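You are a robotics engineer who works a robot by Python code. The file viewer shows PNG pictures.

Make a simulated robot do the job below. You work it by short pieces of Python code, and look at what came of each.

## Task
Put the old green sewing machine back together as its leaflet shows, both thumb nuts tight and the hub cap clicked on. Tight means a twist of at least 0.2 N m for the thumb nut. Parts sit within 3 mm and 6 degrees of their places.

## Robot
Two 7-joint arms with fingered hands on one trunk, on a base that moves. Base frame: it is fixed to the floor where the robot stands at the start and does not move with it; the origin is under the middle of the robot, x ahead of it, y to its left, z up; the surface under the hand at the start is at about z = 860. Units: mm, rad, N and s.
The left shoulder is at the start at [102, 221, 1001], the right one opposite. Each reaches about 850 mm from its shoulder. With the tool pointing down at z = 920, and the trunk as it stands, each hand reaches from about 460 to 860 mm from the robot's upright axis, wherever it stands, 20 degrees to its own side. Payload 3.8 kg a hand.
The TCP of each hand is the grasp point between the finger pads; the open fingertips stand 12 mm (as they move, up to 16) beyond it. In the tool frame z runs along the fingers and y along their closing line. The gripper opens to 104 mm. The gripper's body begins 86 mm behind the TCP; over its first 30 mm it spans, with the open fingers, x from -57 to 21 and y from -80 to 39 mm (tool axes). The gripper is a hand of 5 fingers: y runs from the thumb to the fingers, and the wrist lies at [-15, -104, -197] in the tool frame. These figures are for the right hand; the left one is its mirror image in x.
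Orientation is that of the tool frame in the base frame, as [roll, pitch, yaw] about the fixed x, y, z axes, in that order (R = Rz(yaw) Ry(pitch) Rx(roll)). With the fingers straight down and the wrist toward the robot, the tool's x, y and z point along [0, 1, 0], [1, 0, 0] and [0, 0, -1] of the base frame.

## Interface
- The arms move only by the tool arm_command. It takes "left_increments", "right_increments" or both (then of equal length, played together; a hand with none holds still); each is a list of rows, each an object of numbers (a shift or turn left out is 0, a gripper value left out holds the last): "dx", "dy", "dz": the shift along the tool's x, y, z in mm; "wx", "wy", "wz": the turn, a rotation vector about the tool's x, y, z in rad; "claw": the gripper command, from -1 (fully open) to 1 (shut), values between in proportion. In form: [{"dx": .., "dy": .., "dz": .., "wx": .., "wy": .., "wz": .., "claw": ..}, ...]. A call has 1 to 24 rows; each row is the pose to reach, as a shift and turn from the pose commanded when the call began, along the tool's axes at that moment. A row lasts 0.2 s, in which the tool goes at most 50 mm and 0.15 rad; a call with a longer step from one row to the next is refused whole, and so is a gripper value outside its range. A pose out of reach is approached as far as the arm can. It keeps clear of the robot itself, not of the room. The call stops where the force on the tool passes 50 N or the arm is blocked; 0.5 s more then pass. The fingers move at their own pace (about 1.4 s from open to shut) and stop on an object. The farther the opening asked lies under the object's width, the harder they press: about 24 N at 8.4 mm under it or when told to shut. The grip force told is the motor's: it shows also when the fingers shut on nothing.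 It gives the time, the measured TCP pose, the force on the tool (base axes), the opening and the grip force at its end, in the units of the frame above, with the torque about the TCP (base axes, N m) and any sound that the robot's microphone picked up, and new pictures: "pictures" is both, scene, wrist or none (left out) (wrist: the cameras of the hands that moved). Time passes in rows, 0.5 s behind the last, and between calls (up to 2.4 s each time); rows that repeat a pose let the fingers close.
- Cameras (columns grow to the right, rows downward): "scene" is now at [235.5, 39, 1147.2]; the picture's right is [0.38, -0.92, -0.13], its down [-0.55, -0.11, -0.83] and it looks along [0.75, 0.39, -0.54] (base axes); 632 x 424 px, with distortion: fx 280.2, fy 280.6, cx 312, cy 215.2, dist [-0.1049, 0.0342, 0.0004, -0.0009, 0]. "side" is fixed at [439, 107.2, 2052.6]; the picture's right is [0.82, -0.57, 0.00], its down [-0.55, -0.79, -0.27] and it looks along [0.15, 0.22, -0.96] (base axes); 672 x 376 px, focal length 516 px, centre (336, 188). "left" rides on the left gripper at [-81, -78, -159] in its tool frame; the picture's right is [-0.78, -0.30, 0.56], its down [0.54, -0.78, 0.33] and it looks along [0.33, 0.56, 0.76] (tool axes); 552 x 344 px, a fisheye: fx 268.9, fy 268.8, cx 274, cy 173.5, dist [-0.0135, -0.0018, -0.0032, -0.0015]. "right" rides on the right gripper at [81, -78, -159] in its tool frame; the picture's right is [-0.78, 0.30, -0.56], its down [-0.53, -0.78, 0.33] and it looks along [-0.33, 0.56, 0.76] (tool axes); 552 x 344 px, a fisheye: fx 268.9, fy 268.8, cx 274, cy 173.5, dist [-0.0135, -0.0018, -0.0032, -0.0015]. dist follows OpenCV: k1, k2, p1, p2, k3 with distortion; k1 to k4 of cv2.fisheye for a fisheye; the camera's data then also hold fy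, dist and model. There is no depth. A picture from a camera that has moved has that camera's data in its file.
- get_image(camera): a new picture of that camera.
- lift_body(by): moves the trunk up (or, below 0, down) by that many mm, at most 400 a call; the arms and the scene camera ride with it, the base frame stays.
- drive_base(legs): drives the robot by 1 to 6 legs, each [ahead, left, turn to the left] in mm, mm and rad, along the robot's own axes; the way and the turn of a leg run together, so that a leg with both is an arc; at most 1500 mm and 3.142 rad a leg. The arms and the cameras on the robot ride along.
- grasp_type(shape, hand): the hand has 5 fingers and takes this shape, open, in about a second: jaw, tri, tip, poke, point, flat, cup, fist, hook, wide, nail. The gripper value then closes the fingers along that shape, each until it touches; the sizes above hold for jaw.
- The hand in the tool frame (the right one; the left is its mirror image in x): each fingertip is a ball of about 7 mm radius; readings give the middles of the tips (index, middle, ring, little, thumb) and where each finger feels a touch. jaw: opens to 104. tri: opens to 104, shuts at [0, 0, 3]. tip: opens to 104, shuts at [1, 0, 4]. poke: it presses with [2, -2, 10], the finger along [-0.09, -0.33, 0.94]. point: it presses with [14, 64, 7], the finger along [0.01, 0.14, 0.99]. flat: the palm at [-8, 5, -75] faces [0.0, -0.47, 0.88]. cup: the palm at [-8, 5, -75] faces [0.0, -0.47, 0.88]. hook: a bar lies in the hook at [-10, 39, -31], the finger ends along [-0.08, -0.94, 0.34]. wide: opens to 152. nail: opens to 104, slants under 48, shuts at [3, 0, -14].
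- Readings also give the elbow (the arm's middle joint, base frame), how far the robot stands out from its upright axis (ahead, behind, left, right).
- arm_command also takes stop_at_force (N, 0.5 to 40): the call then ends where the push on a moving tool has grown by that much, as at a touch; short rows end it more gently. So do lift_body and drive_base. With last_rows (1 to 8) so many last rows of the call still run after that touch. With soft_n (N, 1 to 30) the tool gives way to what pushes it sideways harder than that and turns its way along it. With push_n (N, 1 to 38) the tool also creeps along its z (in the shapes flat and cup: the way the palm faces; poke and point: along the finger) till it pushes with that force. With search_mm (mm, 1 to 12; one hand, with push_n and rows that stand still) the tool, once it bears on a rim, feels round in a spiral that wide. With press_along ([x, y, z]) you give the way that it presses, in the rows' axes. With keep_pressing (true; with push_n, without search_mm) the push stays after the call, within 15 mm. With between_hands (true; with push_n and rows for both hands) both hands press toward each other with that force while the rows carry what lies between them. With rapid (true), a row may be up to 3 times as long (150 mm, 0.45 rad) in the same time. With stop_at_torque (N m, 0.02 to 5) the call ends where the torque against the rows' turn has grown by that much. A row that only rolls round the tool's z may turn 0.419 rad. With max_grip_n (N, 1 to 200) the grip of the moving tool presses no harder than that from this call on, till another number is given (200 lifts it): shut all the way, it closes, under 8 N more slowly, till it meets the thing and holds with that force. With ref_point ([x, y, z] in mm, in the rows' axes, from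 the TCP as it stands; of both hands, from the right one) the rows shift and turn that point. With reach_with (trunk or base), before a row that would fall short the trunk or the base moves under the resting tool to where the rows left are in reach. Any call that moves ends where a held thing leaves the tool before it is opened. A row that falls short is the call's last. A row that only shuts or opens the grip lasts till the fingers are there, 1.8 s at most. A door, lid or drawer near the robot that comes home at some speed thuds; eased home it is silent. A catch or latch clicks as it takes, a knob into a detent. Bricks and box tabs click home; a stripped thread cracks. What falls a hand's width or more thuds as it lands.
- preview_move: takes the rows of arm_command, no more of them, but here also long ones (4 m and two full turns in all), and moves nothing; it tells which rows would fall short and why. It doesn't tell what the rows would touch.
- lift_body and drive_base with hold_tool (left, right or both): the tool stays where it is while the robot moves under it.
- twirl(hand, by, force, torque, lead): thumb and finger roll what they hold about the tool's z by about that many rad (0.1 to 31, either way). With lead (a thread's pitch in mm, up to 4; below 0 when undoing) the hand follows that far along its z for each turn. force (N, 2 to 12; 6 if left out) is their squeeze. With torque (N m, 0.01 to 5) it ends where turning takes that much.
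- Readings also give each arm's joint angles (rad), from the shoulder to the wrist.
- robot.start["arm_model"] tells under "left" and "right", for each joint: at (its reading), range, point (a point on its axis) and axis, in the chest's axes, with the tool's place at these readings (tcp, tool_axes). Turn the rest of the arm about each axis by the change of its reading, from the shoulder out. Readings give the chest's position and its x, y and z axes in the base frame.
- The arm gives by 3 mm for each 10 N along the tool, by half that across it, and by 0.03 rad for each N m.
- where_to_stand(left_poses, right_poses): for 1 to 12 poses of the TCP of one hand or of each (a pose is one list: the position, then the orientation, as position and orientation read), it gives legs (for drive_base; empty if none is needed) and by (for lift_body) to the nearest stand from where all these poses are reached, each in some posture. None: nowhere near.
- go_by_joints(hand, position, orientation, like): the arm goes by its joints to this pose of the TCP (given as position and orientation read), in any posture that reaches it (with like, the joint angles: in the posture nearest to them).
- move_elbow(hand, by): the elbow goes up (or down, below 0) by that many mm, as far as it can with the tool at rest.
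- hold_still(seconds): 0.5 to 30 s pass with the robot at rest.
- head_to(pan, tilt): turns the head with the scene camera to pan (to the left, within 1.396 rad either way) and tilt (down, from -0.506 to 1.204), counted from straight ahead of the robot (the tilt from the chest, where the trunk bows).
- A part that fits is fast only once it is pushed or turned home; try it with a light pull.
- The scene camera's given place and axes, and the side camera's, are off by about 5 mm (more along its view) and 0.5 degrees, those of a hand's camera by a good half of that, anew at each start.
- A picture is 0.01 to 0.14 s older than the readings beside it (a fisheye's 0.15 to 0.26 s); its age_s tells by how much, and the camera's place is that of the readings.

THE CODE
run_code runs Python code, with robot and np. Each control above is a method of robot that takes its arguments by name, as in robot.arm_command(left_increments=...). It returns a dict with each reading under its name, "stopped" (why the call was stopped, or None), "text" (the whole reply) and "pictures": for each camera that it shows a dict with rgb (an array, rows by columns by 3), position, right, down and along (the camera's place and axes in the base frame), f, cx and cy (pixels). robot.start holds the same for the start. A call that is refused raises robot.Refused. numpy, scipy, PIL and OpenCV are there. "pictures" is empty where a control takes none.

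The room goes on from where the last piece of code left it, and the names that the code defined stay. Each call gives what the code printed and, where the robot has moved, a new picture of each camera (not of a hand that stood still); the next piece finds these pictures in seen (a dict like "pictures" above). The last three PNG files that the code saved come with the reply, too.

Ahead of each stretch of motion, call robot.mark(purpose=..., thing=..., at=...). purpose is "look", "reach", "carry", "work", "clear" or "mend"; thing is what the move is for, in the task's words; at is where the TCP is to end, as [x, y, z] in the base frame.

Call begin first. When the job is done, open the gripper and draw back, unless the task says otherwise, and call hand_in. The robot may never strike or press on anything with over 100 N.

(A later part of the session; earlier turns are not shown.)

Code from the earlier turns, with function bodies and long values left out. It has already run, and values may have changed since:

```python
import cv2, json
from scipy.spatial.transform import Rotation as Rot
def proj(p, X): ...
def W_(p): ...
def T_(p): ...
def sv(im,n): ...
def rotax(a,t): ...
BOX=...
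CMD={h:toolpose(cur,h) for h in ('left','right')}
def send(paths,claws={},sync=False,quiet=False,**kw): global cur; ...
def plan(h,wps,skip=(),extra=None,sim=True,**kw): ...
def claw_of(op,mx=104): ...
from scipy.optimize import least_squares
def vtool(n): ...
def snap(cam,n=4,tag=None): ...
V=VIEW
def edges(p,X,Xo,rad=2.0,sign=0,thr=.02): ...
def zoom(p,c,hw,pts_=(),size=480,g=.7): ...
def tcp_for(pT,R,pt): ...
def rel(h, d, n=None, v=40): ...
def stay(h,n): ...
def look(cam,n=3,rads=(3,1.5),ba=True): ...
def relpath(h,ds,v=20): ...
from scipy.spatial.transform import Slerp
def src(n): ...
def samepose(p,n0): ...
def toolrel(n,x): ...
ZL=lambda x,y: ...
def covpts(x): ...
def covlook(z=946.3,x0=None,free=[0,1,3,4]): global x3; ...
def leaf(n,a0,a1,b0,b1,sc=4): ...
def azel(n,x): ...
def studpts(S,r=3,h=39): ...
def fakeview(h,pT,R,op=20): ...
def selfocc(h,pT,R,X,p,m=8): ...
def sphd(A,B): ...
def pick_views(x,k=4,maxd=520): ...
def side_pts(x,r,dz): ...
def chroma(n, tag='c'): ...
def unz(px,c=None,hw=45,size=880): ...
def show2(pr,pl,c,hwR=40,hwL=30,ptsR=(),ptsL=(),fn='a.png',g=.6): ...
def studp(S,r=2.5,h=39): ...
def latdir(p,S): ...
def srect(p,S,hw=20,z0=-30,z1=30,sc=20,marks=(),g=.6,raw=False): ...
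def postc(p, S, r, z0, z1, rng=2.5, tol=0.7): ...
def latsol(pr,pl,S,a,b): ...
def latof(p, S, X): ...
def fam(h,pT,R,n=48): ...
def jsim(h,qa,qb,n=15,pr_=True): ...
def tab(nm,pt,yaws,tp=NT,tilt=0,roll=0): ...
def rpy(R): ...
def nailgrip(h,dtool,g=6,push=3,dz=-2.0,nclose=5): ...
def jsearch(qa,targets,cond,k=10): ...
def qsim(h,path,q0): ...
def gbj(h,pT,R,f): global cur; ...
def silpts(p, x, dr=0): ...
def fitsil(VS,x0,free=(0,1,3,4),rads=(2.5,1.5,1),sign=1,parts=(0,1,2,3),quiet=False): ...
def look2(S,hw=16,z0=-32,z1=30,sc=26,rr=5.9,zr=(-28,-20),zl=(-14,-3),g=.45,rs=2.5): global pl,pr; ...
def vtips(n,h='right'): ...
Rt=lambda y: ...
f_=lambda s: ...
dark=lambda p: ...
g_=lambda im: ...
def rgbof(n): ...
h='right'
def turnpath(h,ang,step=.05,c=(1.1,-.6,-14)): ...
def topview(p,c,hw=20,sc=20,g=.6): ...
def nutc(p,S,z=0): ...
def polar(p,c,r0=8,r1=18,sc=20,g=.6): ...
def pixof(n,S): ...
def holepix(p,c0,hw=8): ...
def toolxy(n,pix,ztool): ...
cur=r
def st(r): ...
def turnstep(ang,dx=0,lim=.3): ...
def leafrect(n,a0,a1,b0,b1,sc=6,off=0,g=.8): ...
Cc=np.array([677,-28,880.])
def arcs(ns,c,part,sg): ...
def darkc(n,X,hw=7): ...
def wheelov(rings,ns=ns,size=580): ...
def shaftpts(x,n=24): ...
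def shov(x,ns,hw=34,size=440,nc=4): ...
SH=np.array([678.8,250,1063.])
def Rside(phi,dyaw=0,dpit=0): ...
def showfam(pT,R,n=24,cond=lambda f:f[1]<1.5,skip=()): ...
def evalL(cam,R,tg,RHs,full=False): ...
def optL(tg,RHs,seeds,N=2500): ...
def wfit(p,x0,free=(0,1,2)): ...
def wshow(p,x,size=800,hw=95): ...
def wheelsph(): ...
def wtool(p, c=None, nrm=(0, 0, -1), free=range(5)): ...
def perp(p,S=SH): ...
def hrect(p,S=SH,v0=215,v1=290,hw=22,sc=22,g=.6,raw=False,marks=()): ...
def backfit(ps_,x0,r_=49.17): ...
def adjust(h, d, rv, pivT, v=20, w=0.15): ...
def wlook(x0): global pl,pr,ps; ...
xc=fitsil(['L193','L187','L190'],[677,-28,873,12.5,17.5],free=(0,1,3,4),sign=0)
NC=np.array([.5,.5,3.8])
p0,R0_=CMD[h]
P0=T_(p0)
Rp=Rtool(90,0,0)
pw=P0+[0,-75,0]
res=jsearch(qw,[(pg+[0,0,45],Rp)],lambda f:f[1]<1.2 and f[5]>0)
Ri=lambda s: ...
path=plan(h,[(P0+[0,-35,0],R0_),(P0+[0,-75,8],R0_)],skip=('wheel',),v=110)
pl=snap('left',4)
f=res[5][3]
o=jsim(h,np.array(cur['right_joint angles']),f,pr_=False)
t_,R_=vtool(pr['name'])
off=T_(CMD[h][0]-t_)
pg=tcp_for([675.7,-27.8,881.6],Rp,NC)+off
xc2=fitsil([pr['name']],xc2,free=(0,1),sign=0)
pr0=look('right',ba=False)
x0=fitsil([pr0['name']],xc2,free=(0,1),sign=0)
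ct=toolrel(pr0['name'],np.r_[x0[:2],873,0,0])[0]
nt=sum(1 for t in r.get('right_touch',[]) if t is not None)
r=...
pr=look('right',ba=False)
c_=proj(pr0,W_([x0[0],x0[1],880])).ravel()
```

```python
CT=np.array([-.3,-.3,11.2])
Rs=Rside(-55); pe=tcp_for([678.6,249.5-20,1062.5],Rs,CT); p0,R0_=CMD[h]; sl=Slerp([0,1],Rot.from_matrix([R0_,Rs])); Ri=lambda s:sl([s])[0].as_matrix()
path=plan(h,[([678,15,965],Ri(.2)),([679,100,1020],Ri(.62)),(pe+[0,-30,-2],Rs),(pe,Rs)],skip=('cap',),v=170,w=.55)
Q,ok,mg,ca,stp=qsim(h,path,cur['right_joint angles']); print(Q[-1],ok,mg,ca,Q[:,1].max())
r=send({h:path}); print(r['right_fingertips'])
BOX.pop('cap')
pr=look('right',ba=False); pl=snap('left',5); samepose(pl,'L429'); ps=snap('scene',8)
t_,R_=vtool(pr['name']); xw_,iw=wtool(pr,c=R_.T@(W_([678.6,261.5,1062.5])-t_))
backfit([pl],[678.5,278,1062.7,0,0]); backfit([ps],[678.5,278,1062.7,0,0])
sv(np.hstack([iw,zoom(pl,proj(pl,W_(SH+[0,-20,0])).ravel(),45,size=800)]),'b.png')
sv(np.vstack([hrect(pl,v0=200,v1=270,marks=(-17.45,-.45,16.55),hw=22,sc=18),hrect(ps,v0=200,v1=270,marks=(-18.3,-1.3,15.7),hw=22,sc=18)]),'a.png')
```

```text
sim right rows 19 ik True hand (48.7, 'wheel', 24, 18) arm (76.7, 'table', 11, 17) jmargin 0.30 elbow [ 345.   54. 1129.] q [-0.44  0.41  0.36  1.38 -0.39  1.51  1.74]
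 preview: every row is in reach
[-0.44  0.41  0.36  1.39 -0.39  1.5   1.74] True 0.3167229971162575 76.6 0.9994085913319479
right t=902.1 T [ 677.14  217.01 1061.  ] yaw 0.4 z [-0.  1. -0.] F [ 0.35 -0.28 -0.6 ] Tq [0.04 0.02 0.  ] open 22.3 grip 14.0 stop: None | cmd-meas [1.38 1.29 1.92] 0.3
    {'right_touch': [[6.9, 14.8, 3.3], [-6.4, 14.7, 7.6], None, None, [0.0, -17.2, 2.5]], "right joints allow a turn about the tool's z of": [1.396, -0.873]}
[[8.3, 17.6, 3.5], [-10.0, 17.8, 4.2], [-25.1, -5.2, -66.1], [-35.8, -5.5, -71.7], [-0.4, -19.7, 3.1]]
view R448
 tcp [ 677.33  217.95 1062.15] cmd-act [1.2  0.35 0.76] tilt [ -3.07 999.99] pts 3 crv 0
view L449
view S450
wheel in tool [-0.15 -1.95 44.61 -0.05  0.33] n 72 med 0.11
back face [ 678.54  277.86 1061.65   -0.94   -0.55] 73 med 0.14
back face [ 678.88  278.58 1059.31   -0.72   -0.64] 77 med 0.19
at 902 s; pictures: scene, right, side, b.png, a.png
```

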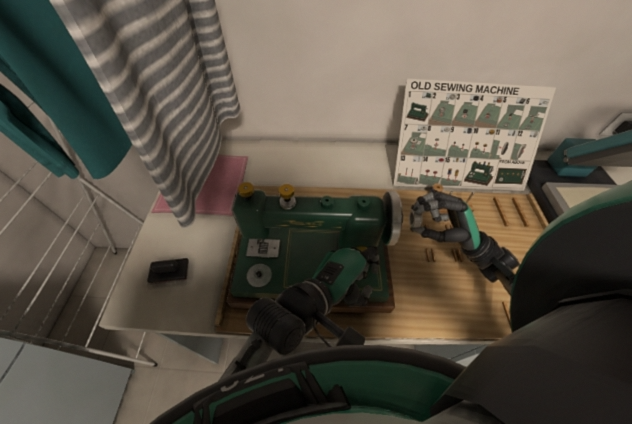

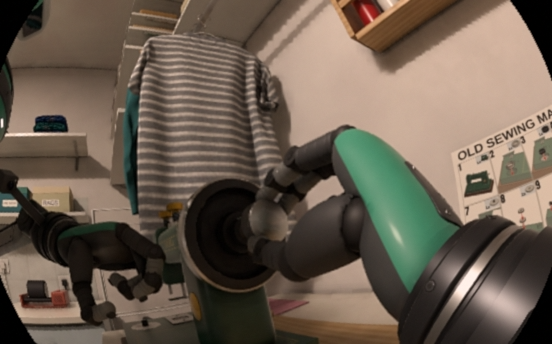

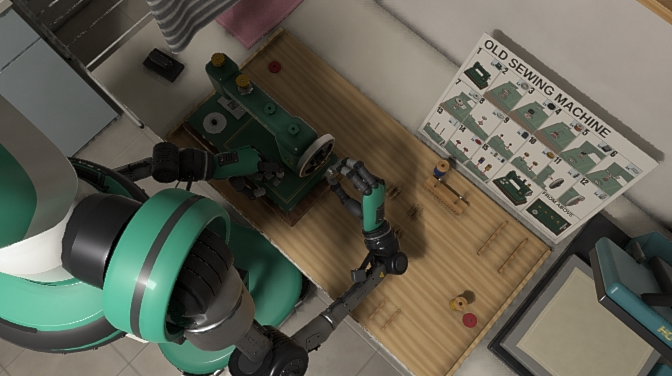

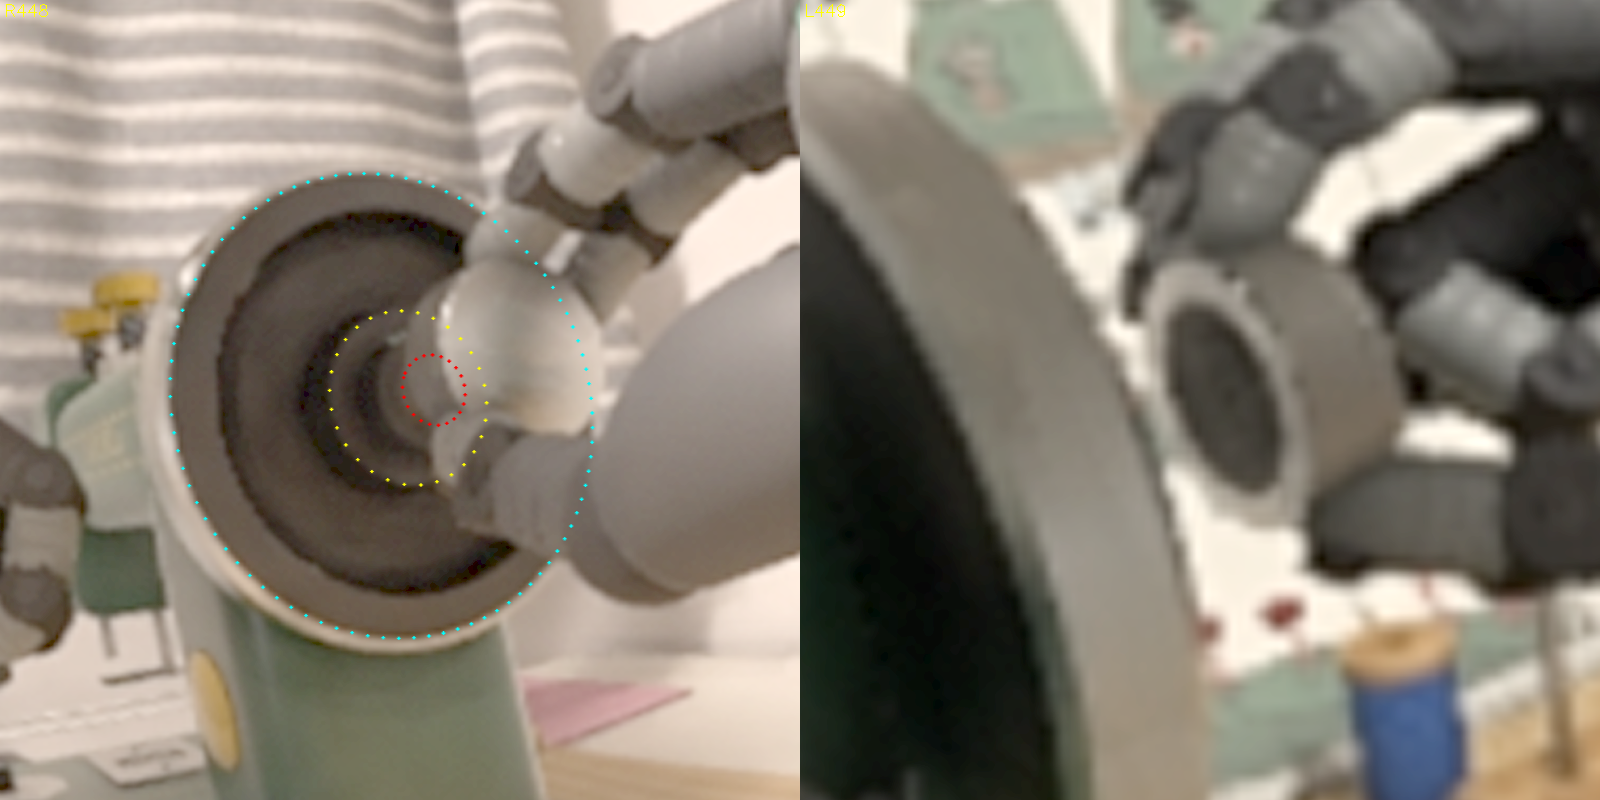

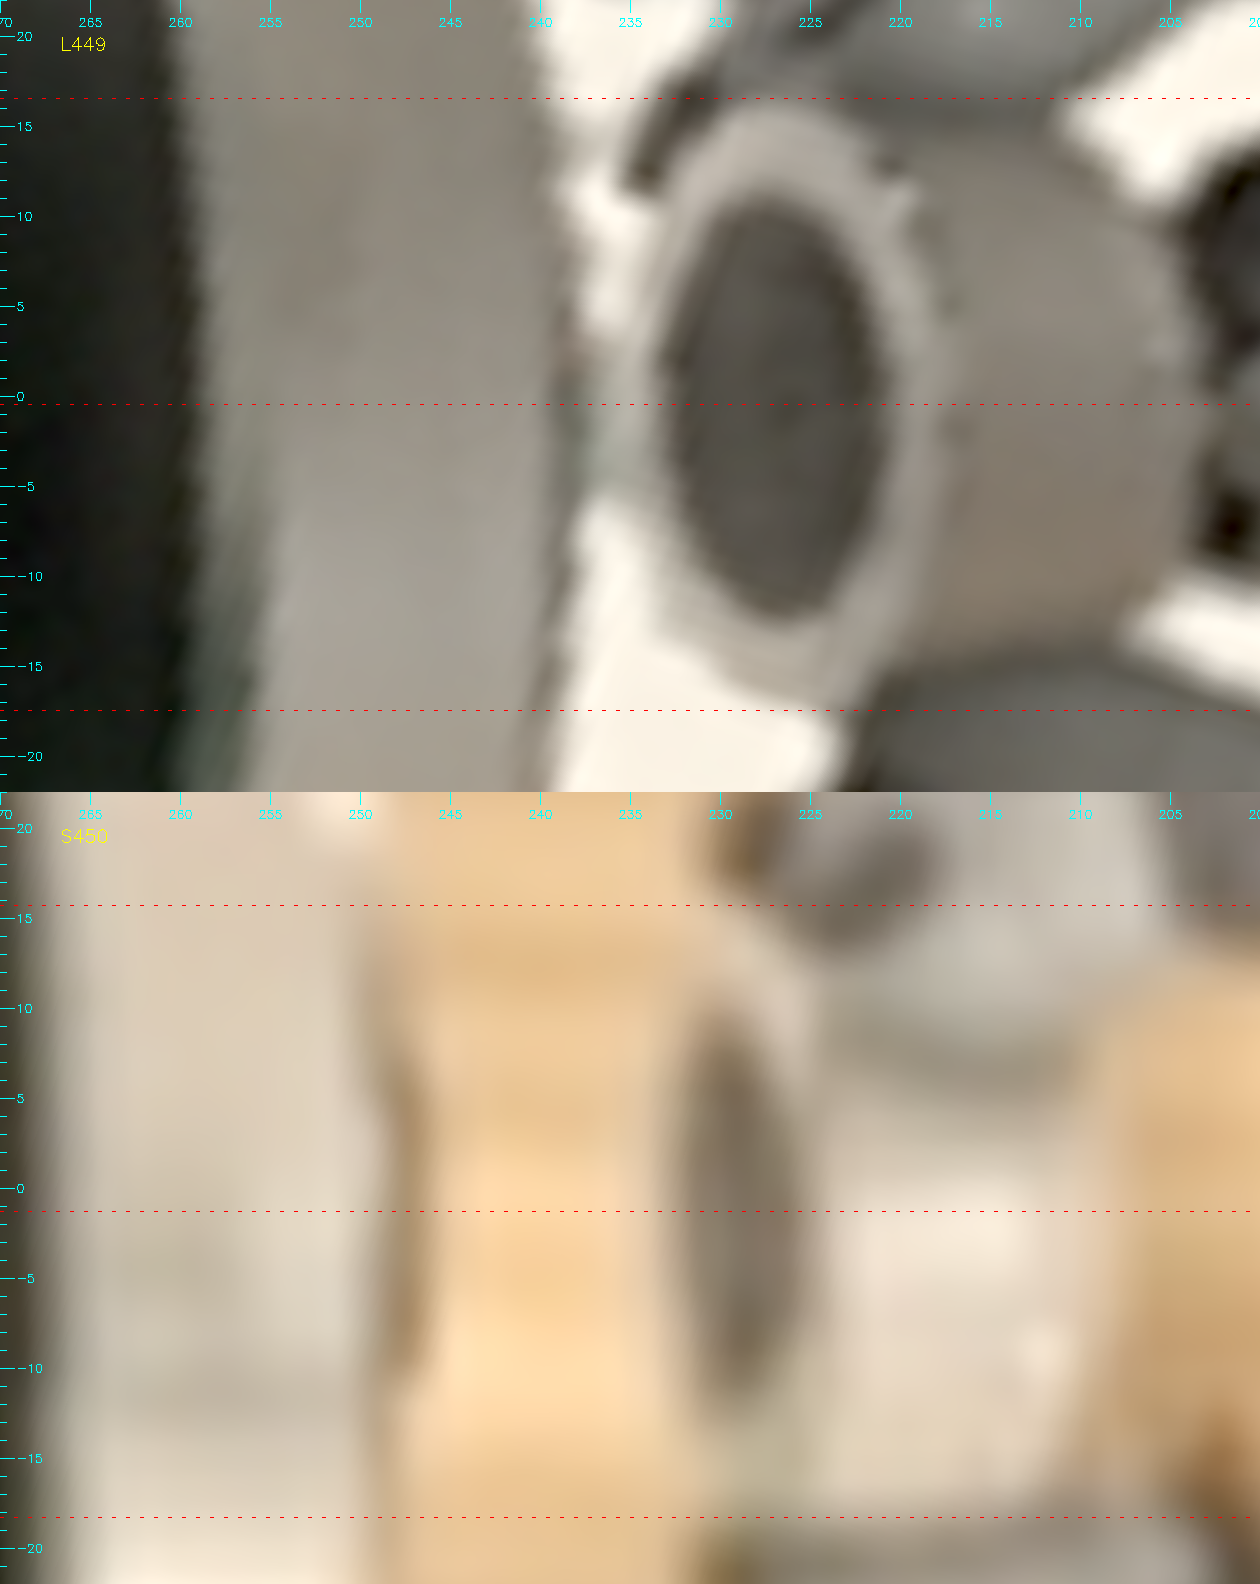

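```python
def capcheck(vg):
    out=[]
    for p in (pl,ps):
        w=backfit([p],[678.5,278,1061.5,0,0])[0]; c,P_=backfit([p],[678.5,vg,1061.8,0,0],r_=12.0); e=perp(p)
        ax=np.array([-np.radians(w[3]),1,np.radians(w[4])]); boss=w[:3]+ax*(249.5-w[1])*np.array([1,1,1])*1.0
        out.append(((c[:3]-w[:3])@e,(c[:3]-boss)@e,e)); print('   off',out[-1][:2])
    A=np.array([[o[2][0],o[2][2]] for o in out]); print('du,dz vs ring',np.linalg.solve(A,[o[0] for o in out]),'vs boss',np.linalg.solve(A,[o[1] for o in out]))
    return backfit([pl,ps],[678.5,vg,1061.8,0,0],r_=12.0)
c,P_=capcheck(228)
print('wheel axis in tray by right cam', T_(t_+R_@xw_[:3]))
```

```text
back face [ 678.55  277.85 1061.65   -0.95   -0.55] 74 med 0.15
back face [ 683.18  224.68 1060.78   -0.1    -2.08] 90 med 0.08
   off (np.float64(0.5944533966453568), np.float64(0.47980516422039193))
back face [ 678.84  278.57 1059.37   -0.76   -0.68] 76 med 0.19
back face [724.82 202.16 997.4    1.81  -1.15] 90 med 0.11
   off (np.float64(0.49078813998564264), np.float64(0.5991014870477037))
du,dz vs ring [0.2  0.56] vs boss [0.49 0.35]
back face [ 673.48  230.28 1064.2    -1.33   -2.92] 167 med 0.21
wheel axis in tray by right cam [ 676.19  262.55 1060.37]
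at 902 s; pictures: none, as the robot has not moved
```

```python
path=adjust(h,[-.35,16,-.45],[1.2,0,-.3],[678.6,229,1062],v=30)
r=send({h:path},stop_at_force=4)
def wrel():
    global pr,xw_
    pr=look('right',ba=False); t_,R_=vtool(pr['name']); xw_,iw=wtool(pr,c=R_.T@(W_([676.5,262.5,1060.5])-t_)); sv(iw,'b.png'); return xw_
wrel()
```

```text
right t=903.3 T [ 677.64  233.2  1061.9 ] yaw -1.5 z [0.   1.   0.02] F [-0.21 -0.47  0.2 ] Tq [ 0.   -0.04  0.01] open 22.3 grip 14.1 stop: None | cmd-meas [0.48 1.08 0.34] 0.32
    {'right_touch': [[6.9, 15.8, 2.4], [-6.2, 16.0, 7.3], None, None, [-0.5, -15.9, 1.9]], "right joints allow a turn about the tool's z of": [1.396, -0.873]}
view R451
 tcp [ 677.04  233.88 1062.01] cmd-act [1.08 0.4  0.23] tilt [  4.7  999.86] pts 4 crv 0
wheel in tool [-0.35 -2.16 28.54  1.16 -0.14] n 71 med 0.11
at 903 s; pictures: scene, right, side, b.png
```

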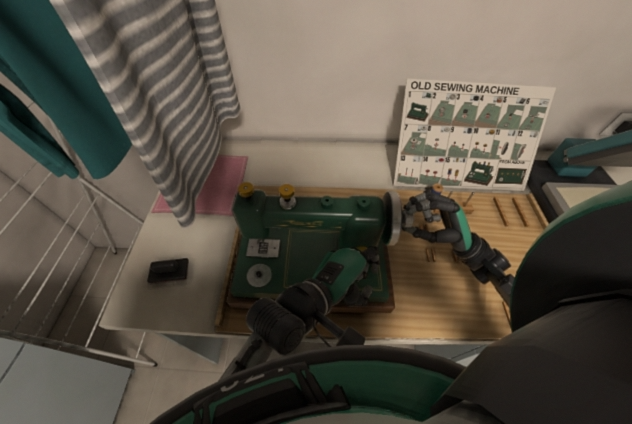

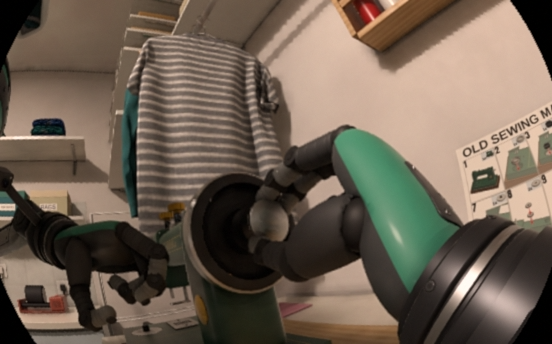

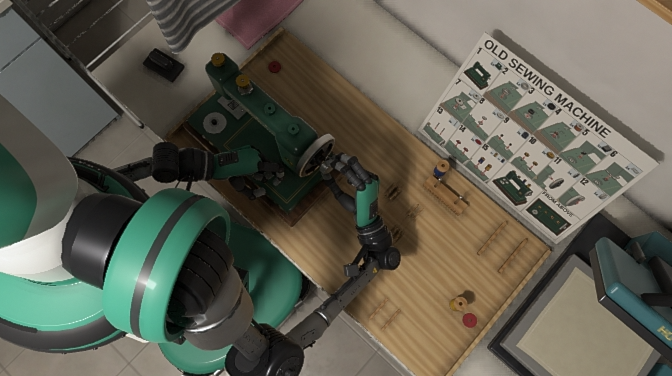

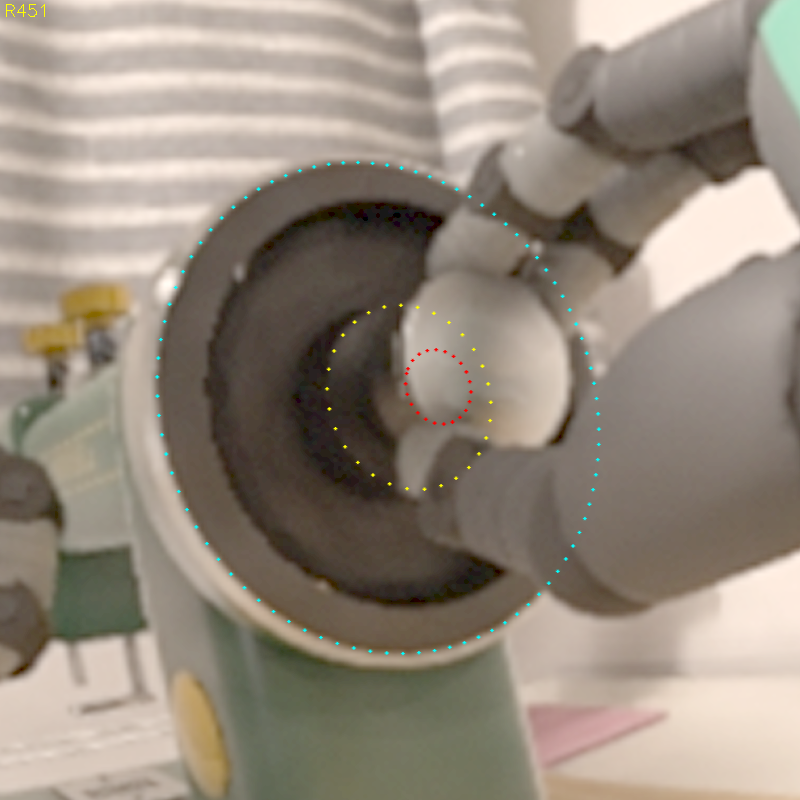

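```python
robot.mark(purpose='work',thing='hub cap',at=[float(x) for x in CMD[h][0]+W_([0,13,0])])
d=T_(CMD[h][1]@np.array([-.15,-.5,0]))
r=send({h:relpath(h,[d+[0,1.5,0],d+[0,17,0]],v=12)},stop_at_force=7,max_grip_n=200)
print([l for l in r['text'].split('\n') if 'sound' in l or 'click' in l or 'heard' in l])
wrel()
```

```text
right t=905.2 T [ 677.4  238.9 1062.5] yaw -1.6 z [0.01 1.   0.01] F [ 0.27 -3.34  0.1 ] Tq [-0.06  0.    0.01] open 19.3 grip 24.0 stop: stopped in row 7 (right hand): the force on the tool changed by as much as was asked; the commanded pose now lies on the row's line, as far along as the tool got | cmd-meas [ 0.56 12.39 -0.75] 0.34
    {'right_touch': [[8.0, 14.8, 3.2], [-5.2, 16.3, 7.2], None, None, [-0.9, -16.1, 2.1]], "right joints allow a turn about the tool's z of": [1.396, -1.047], 'stopped in row 7 (right hand)': "the force on the tool changed by as much as was asked; the commanded pose now lies on the row's line, as far along as the tool got"}
[]
view R452
 tcp [ 678.04  239.52 1062.13] cmd-act [-0.65 -0.62  0.37] tilt [  6.59 999.87] pts 4 crv 0
wheel in tool [ 0.86 -2.65 22.19  1.42  0.3 ] n 72 med 0.08
at 905 s; pictures: scene, right, side, b.png
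```

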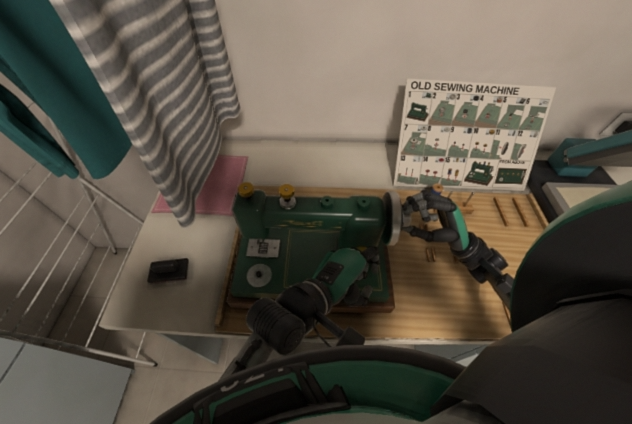

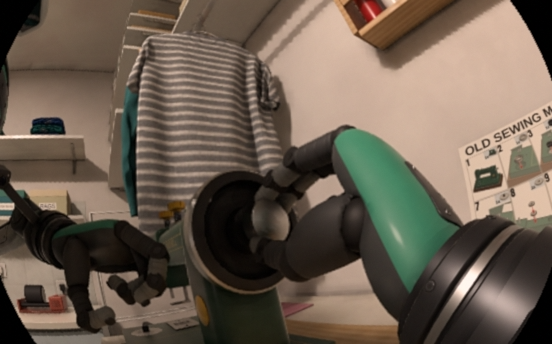

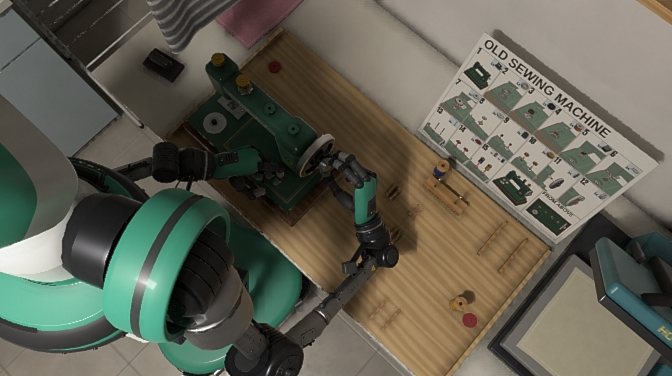

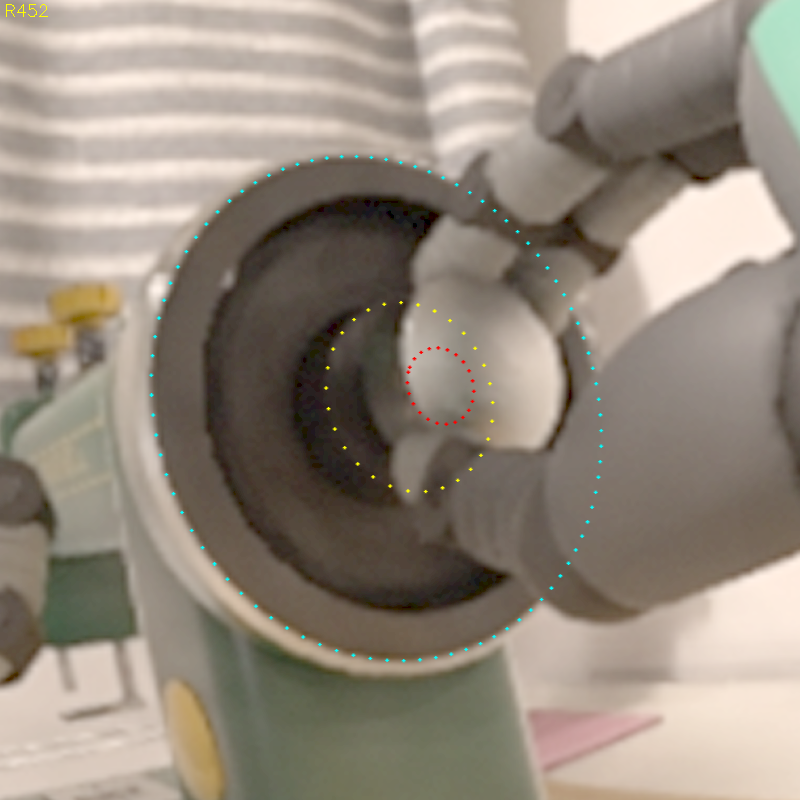

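```python
pA=pr
r=send({h:stay(h,8)},push_n=14,sync=True)
print(r['text'][r['text'].find('head pan'):]); print(r['right_fingertips'])
wrel()
sv(np.hstack([zoom(V[n],[268,218],36,size=580,g=.6) for n in ('R451',pA['name'],pr['name'])]),'a.png')
```

```text
right t=907.0 T [ 678.64  242.11 1062.4 ] yaw -2.2 z [0.01 1.   0.02] F [  0.04 -12.93  -1.3 ] Tq [-0.12 -0.03  0.13] open 20.0 grip 23.9 stop: None | cmd-meas [-1.24 -3.2   0.1 ] 0.38
    {'left_mean force': [0.14, 0.09, 0.1], 'right_mean force': [2.21, -9.35, -0.94], 'right_touch': [[8.3, 15.0, 2.5], [-6.0, 15.4, 4.8], None, None, [0.9, -16.7, 2.9]], "right joints allow a turn about the tool's z of": [1.396, -5.061]}
head pan, tilt: [-0.351, 0.948]
[[9.6, 16.9, 3.6], [-8.1, 17.8, 3.3], [-25.1, -5.2, -66.1], [-35.8, -5.5, -71.7], [0.4, -17.8, 2.8]]
view R453
 tcp [ 678.85  242.96 1062.13] cmd-act [-0.2  -0.86  0.27] tilt [  8.58 999.73] pts 4 crv 0
wheel in tool [ 0.98 -3.04 19.65  1.62  0.29] n 70 med 0.10
at 907 s; pictures: scene, right, side, b.png, a.png
```

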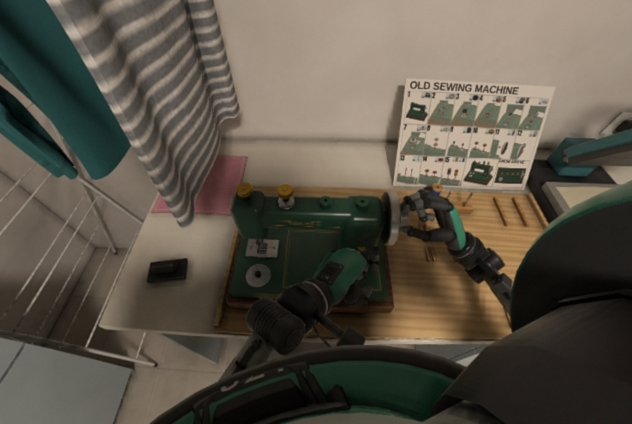

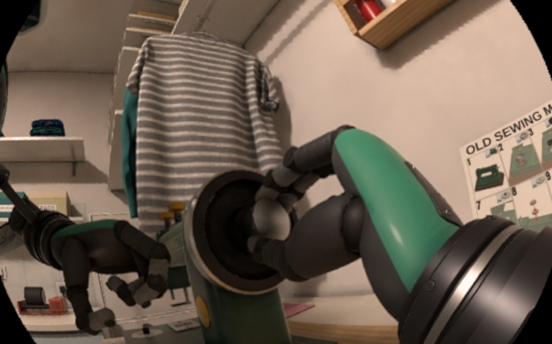

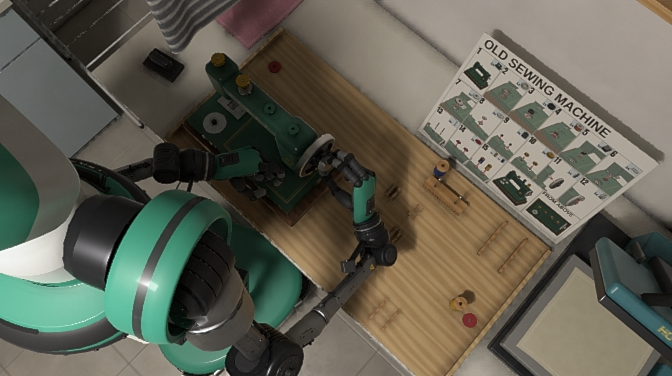

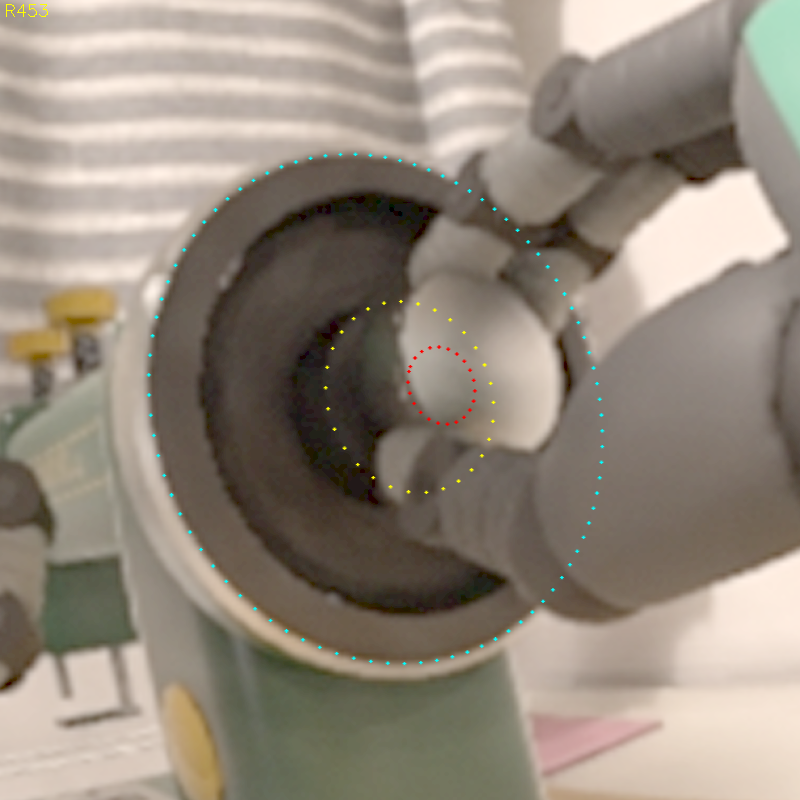

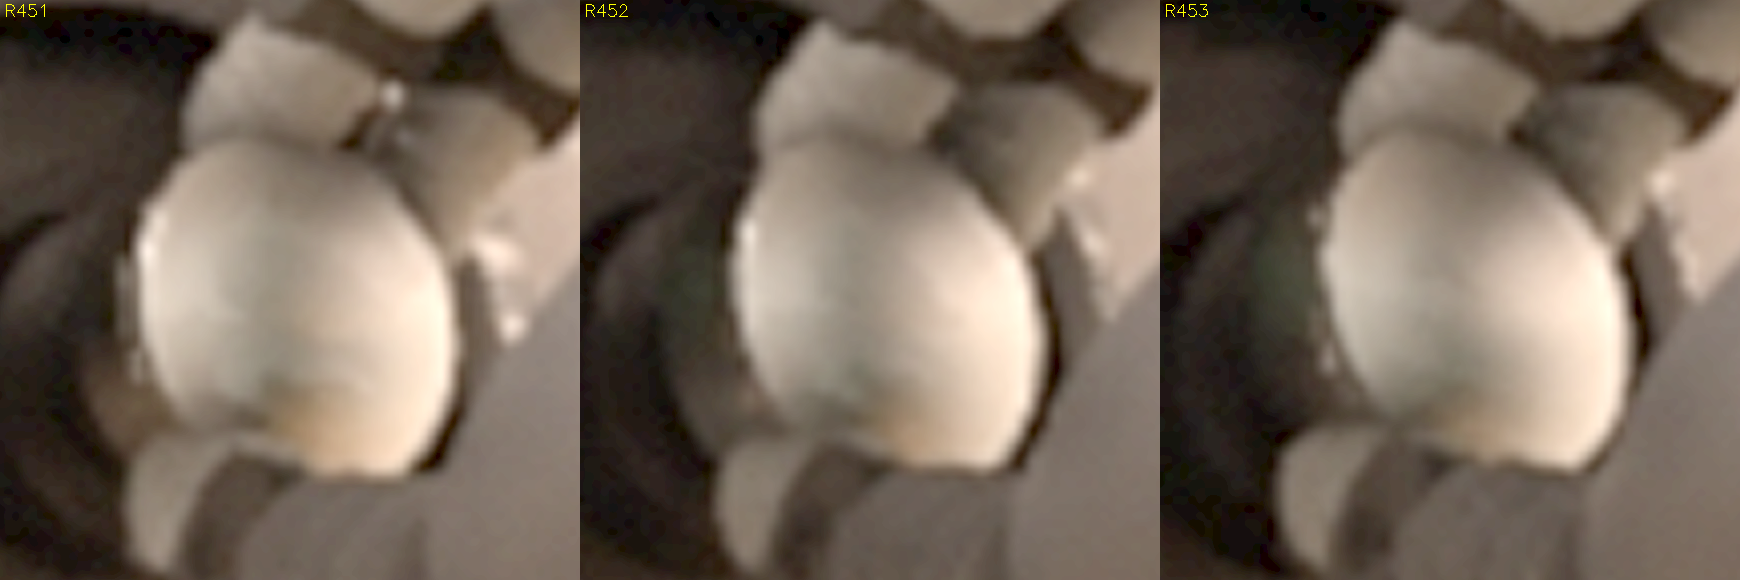

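```python
def captool(p,x0,r_=16.6,show=True):
    t_,R_=vtool(p['name']); x=np.array(x0,float); t=np.radians(np.arange(0,360,4.))
    def pts(x,t,r_=r_,dz=0):
        Rm=rotax([1,0,0],np.radians(x[3]))@rotax([0,1,0],np.radians(x[4])); return t_+(x[:3]+np.c_[r_*np.cos(t),r_*np.sin(t),dz+0*t]@Rm.T)@R_.T
    td=np.degrees(t); use=~((td>235)&(td<315))
    for rad in (2.5,1.5,1):
        uv,nr,ok=edges(p,pts(x,t),pts(x,t,r_+1),rad,-1); ok&=use
        so=least_squares(lambda y:np.r_[((proj(p,pts(y,t[ok]))-uv[ok])*nr[ok]).sum(1),(y[2]-x0[2])*.1],x,loss='cauchy',f_scale=.25); x=so.x
    print(p['name'],'cap top in tool',x.round(2),'n',ok.sum(),'med %.2f'%np.median(np.abs(so.fun)))
    return x,zoom(p,[268,218],36,[pts(x,t[::2]),pts(x,t[::2],17,12.5)],size=580,g=.45)
ims=[]
for n in ('R448','R451','R452','R453'):
    x_,im=captool(V[n],[-.3,-.5,-1.3,0,0]); ims.append(im)
pl=snap('left',5); samepose(pl,'L429'); ps=snap('scene',8); pd_=snap('side',6)
ims+= [zoom(ps,proj(ps,W_(SH)).ravel(),22,size=580),zoom(pd_,proj(pd_,W_(SH)).ravel(),22,size=580)]
sv(np.vstack([np.hstack(ims[:3]),np.hstack(ims[3:])]),'a.png')
```

```text
R448 cap top in tool [ 2.28 -1.99 -5.8   3.24 -2.67] n 45 med 0.16
R451 cap top in tool [ 2.76 -2.77 -7.92  5.96 -3.58] n 60 med 0.24
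R452 cap top in tool [ 0.95 -1.15 -6.23  8.09 -3.46] n 57 med 0.14
R453 cap top in tool [ 0.03  0.3  -3.89  6.46 -9.47] n 49 med 0.23
view L454
view S455
view D456
at 907 s; pictures: a.png
```

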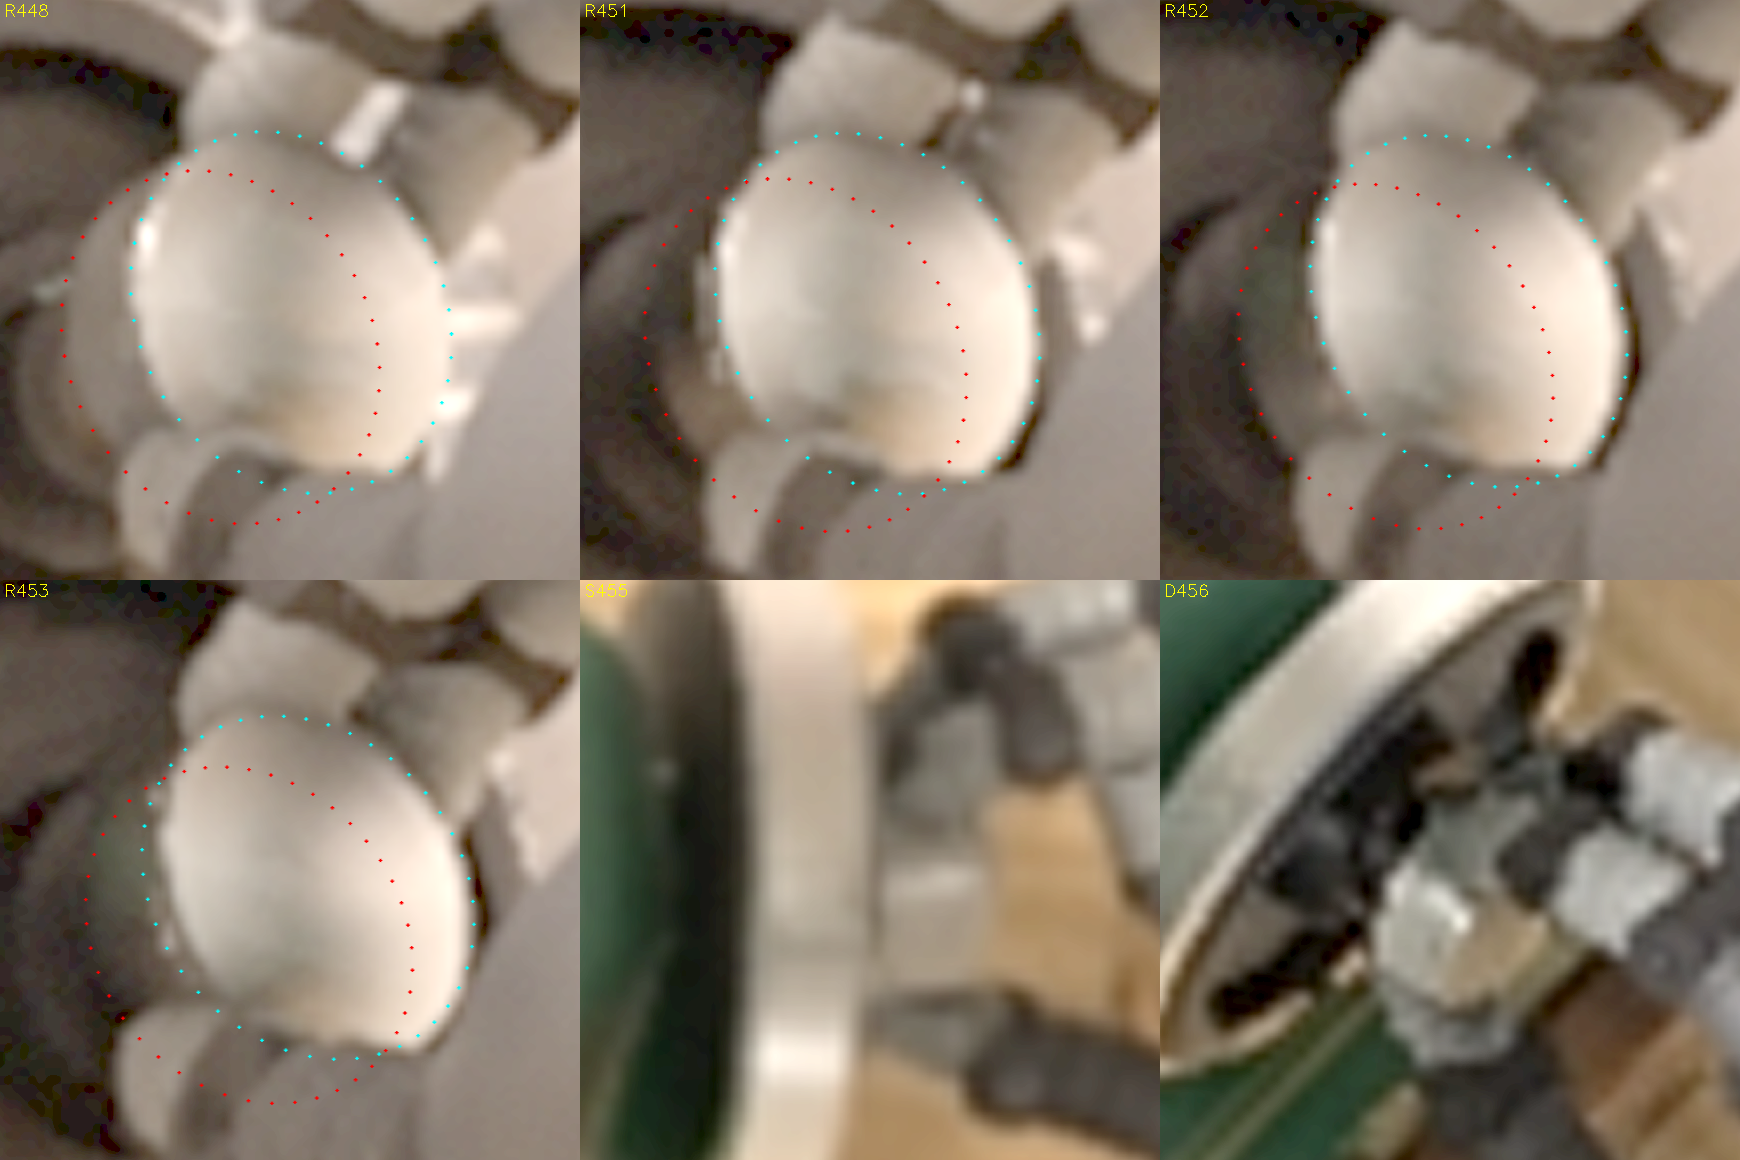

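```python
ps=snap('scene',14)
w=backfit([ps],[678.5,279,1060,0,0])[0]; backfit([pl],[678.5,279,1062,0,0])
sv(np.hstack([hrect(V['S450'],v0=195,v1=255,hw=30,sc=14,g=1),hrect(ps,v0=215,v1=275,hw=30,sc=14,g=1)]),'a.png')
pd_=snap('side',14); print(perp(pd_))
sv(np.hstack([hrect(pd_,v0=205,v1=290,hw=35,sc=10,g=.6),hrect(pl,v0=205,v1=290,hw=35,sc=10,g=.6)]),'b.png')
```

```text
view S457
back face [ 680.8   278.43 1056.47   -0.09   -0.15] 74 med 0.10
back face [ 680.33  279.47 1061.74   -1.06   -1.26] 69 med 0.16
view D458
[ 0.97 -0.    0.22]
at 907 s; pictures: a.png, b.png
```

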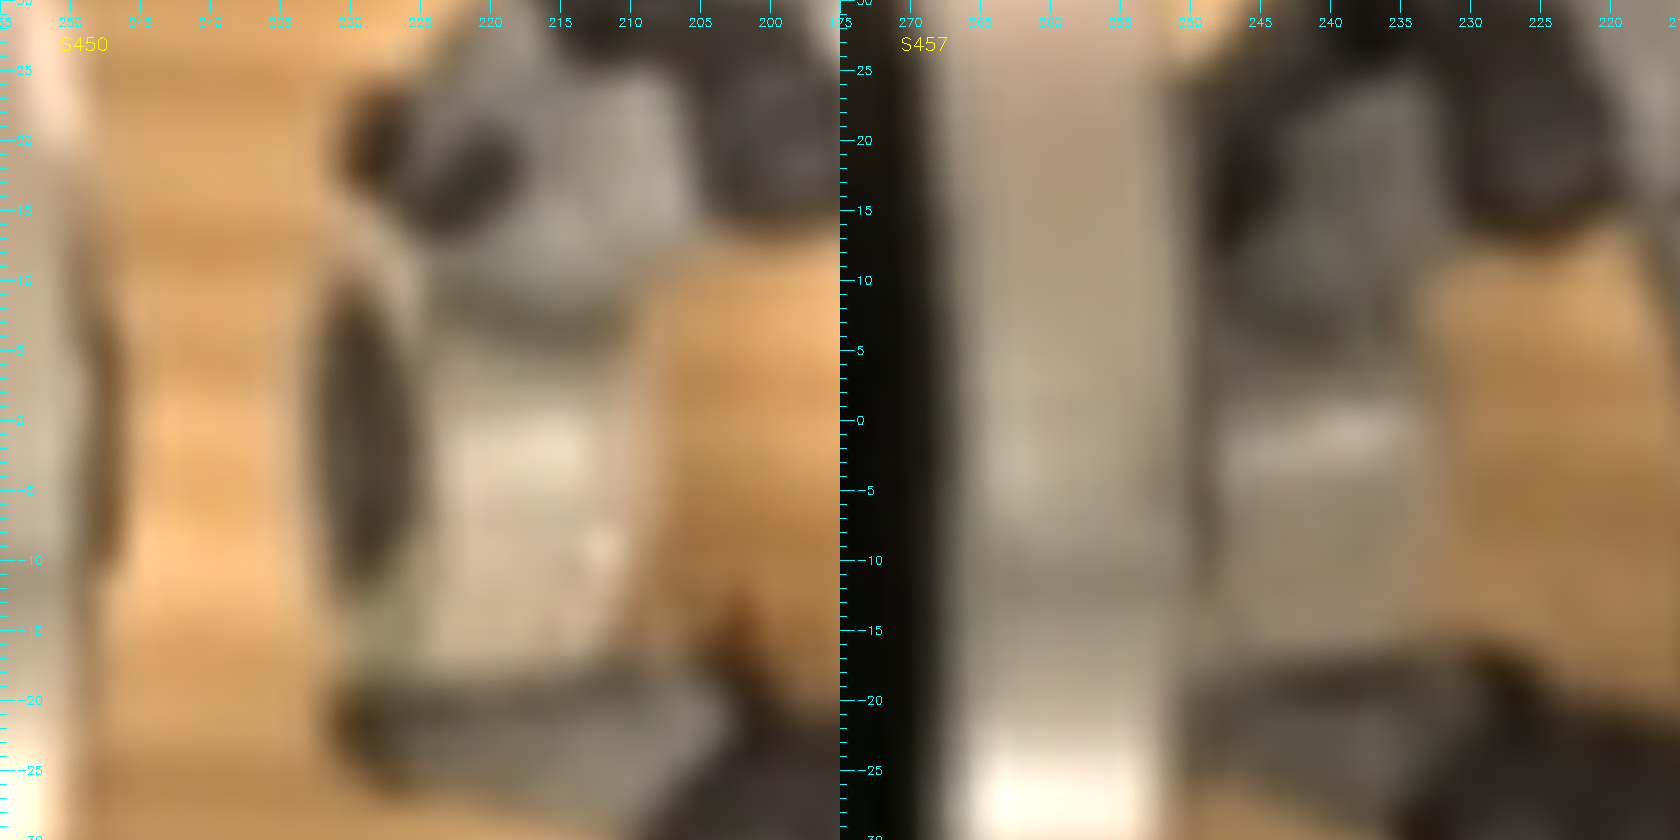

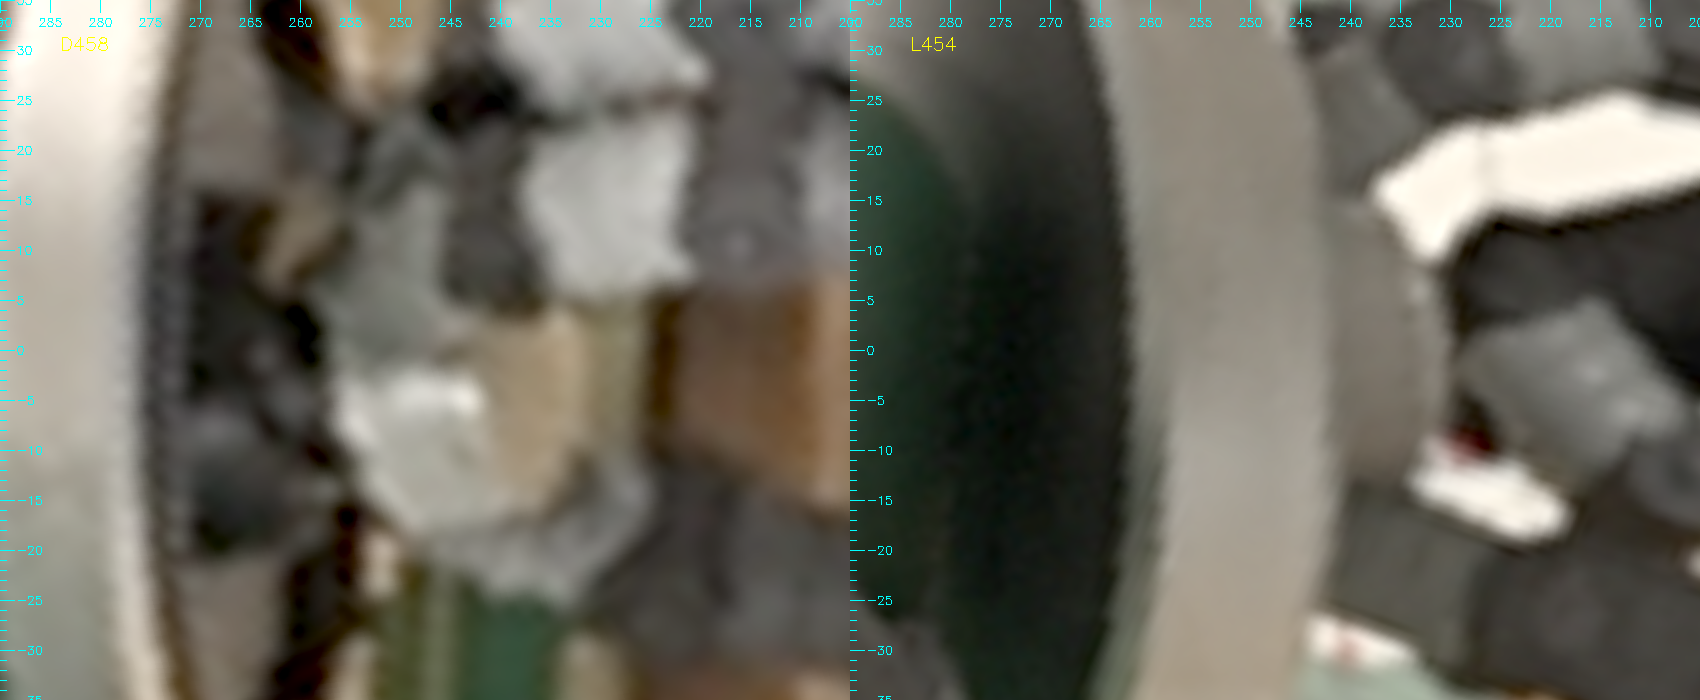

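View /tmp

```text
4.0K	/tmp
```

```python
print(cur['text'])
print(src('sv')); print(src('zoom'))
pr=snap('right',4); ps=snap('scene',4); pl=snap('left',4); samepose(pl,'L429')
sv(np.vstack([hrect(ps,SH,215,265,24,24),]),'a.png')
sv(np.vstack([hrect(pl,SH,215,265,24,24),]),'b.png')
import PIL.Image as I
sv(cv2.resize(np.clip(pr['rgb'],0,255).astype(np.uint8),None,fx=3,fy=3,interpolation=cv2.INTER_CUBIC),'c.png')
```

```text
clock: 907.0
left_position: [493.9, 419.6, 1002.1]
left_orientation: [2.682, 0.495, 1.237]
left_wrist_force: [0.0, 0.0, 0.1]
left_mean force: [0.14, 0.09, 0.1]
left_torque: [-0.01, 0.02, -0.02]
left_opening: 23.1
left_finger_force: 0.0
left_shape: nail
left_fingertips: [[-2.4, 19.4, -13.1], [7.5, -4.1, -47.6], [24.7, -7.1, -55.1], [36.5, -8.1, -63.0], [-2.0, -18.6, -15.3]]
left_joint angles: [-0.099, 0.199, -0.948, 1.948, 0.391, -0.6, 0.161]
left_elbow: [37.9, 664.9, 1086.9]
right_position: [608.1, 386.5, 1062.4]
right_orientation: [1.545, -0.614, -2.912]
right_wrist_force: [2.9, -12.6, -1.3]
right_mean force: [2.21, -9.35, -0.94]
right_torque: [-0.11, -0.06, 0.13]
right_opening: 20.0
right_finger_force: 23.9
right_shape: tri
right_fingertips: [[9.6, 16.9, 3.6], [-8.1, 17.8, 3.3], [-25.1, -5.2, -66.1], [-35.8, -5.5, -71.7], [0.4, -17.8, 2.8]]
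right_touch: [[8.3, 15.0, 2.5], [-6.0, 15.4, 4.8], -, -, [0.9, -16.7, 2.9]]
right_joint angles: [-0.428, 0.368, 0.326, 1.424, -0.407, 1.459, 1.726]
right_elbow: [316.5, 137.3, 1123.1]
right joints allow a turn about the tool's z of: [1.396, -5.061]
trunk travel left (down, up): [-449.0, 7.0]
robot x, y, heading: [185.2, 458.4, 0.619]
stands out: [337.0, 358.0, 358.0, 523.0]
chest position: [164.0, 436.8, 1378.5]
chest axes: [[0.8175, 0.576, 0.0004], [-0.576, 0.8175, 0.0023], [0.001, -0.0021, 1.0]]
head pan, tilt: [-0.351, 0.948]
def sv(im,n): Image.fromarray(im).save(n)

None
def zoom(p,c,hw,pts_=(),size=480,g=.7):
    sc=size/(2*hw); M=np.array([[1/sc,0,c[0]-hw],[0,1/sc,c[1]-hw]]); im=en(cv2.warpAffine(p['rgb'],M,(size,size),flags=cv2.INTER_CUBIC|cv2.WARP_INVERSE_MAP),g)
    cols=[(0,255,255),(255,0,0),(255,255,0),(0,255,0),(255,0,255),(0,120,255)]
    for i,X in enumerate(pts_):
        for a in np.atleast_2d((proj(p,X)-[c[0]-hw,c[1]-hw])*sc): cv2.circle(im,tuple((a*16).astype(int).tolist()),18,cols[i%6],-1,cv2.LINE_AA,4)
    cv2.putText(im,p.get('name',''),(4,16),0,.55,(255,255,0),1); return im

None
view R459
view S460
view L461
at 907 s; pictures: a.png, b.png, c.png
```

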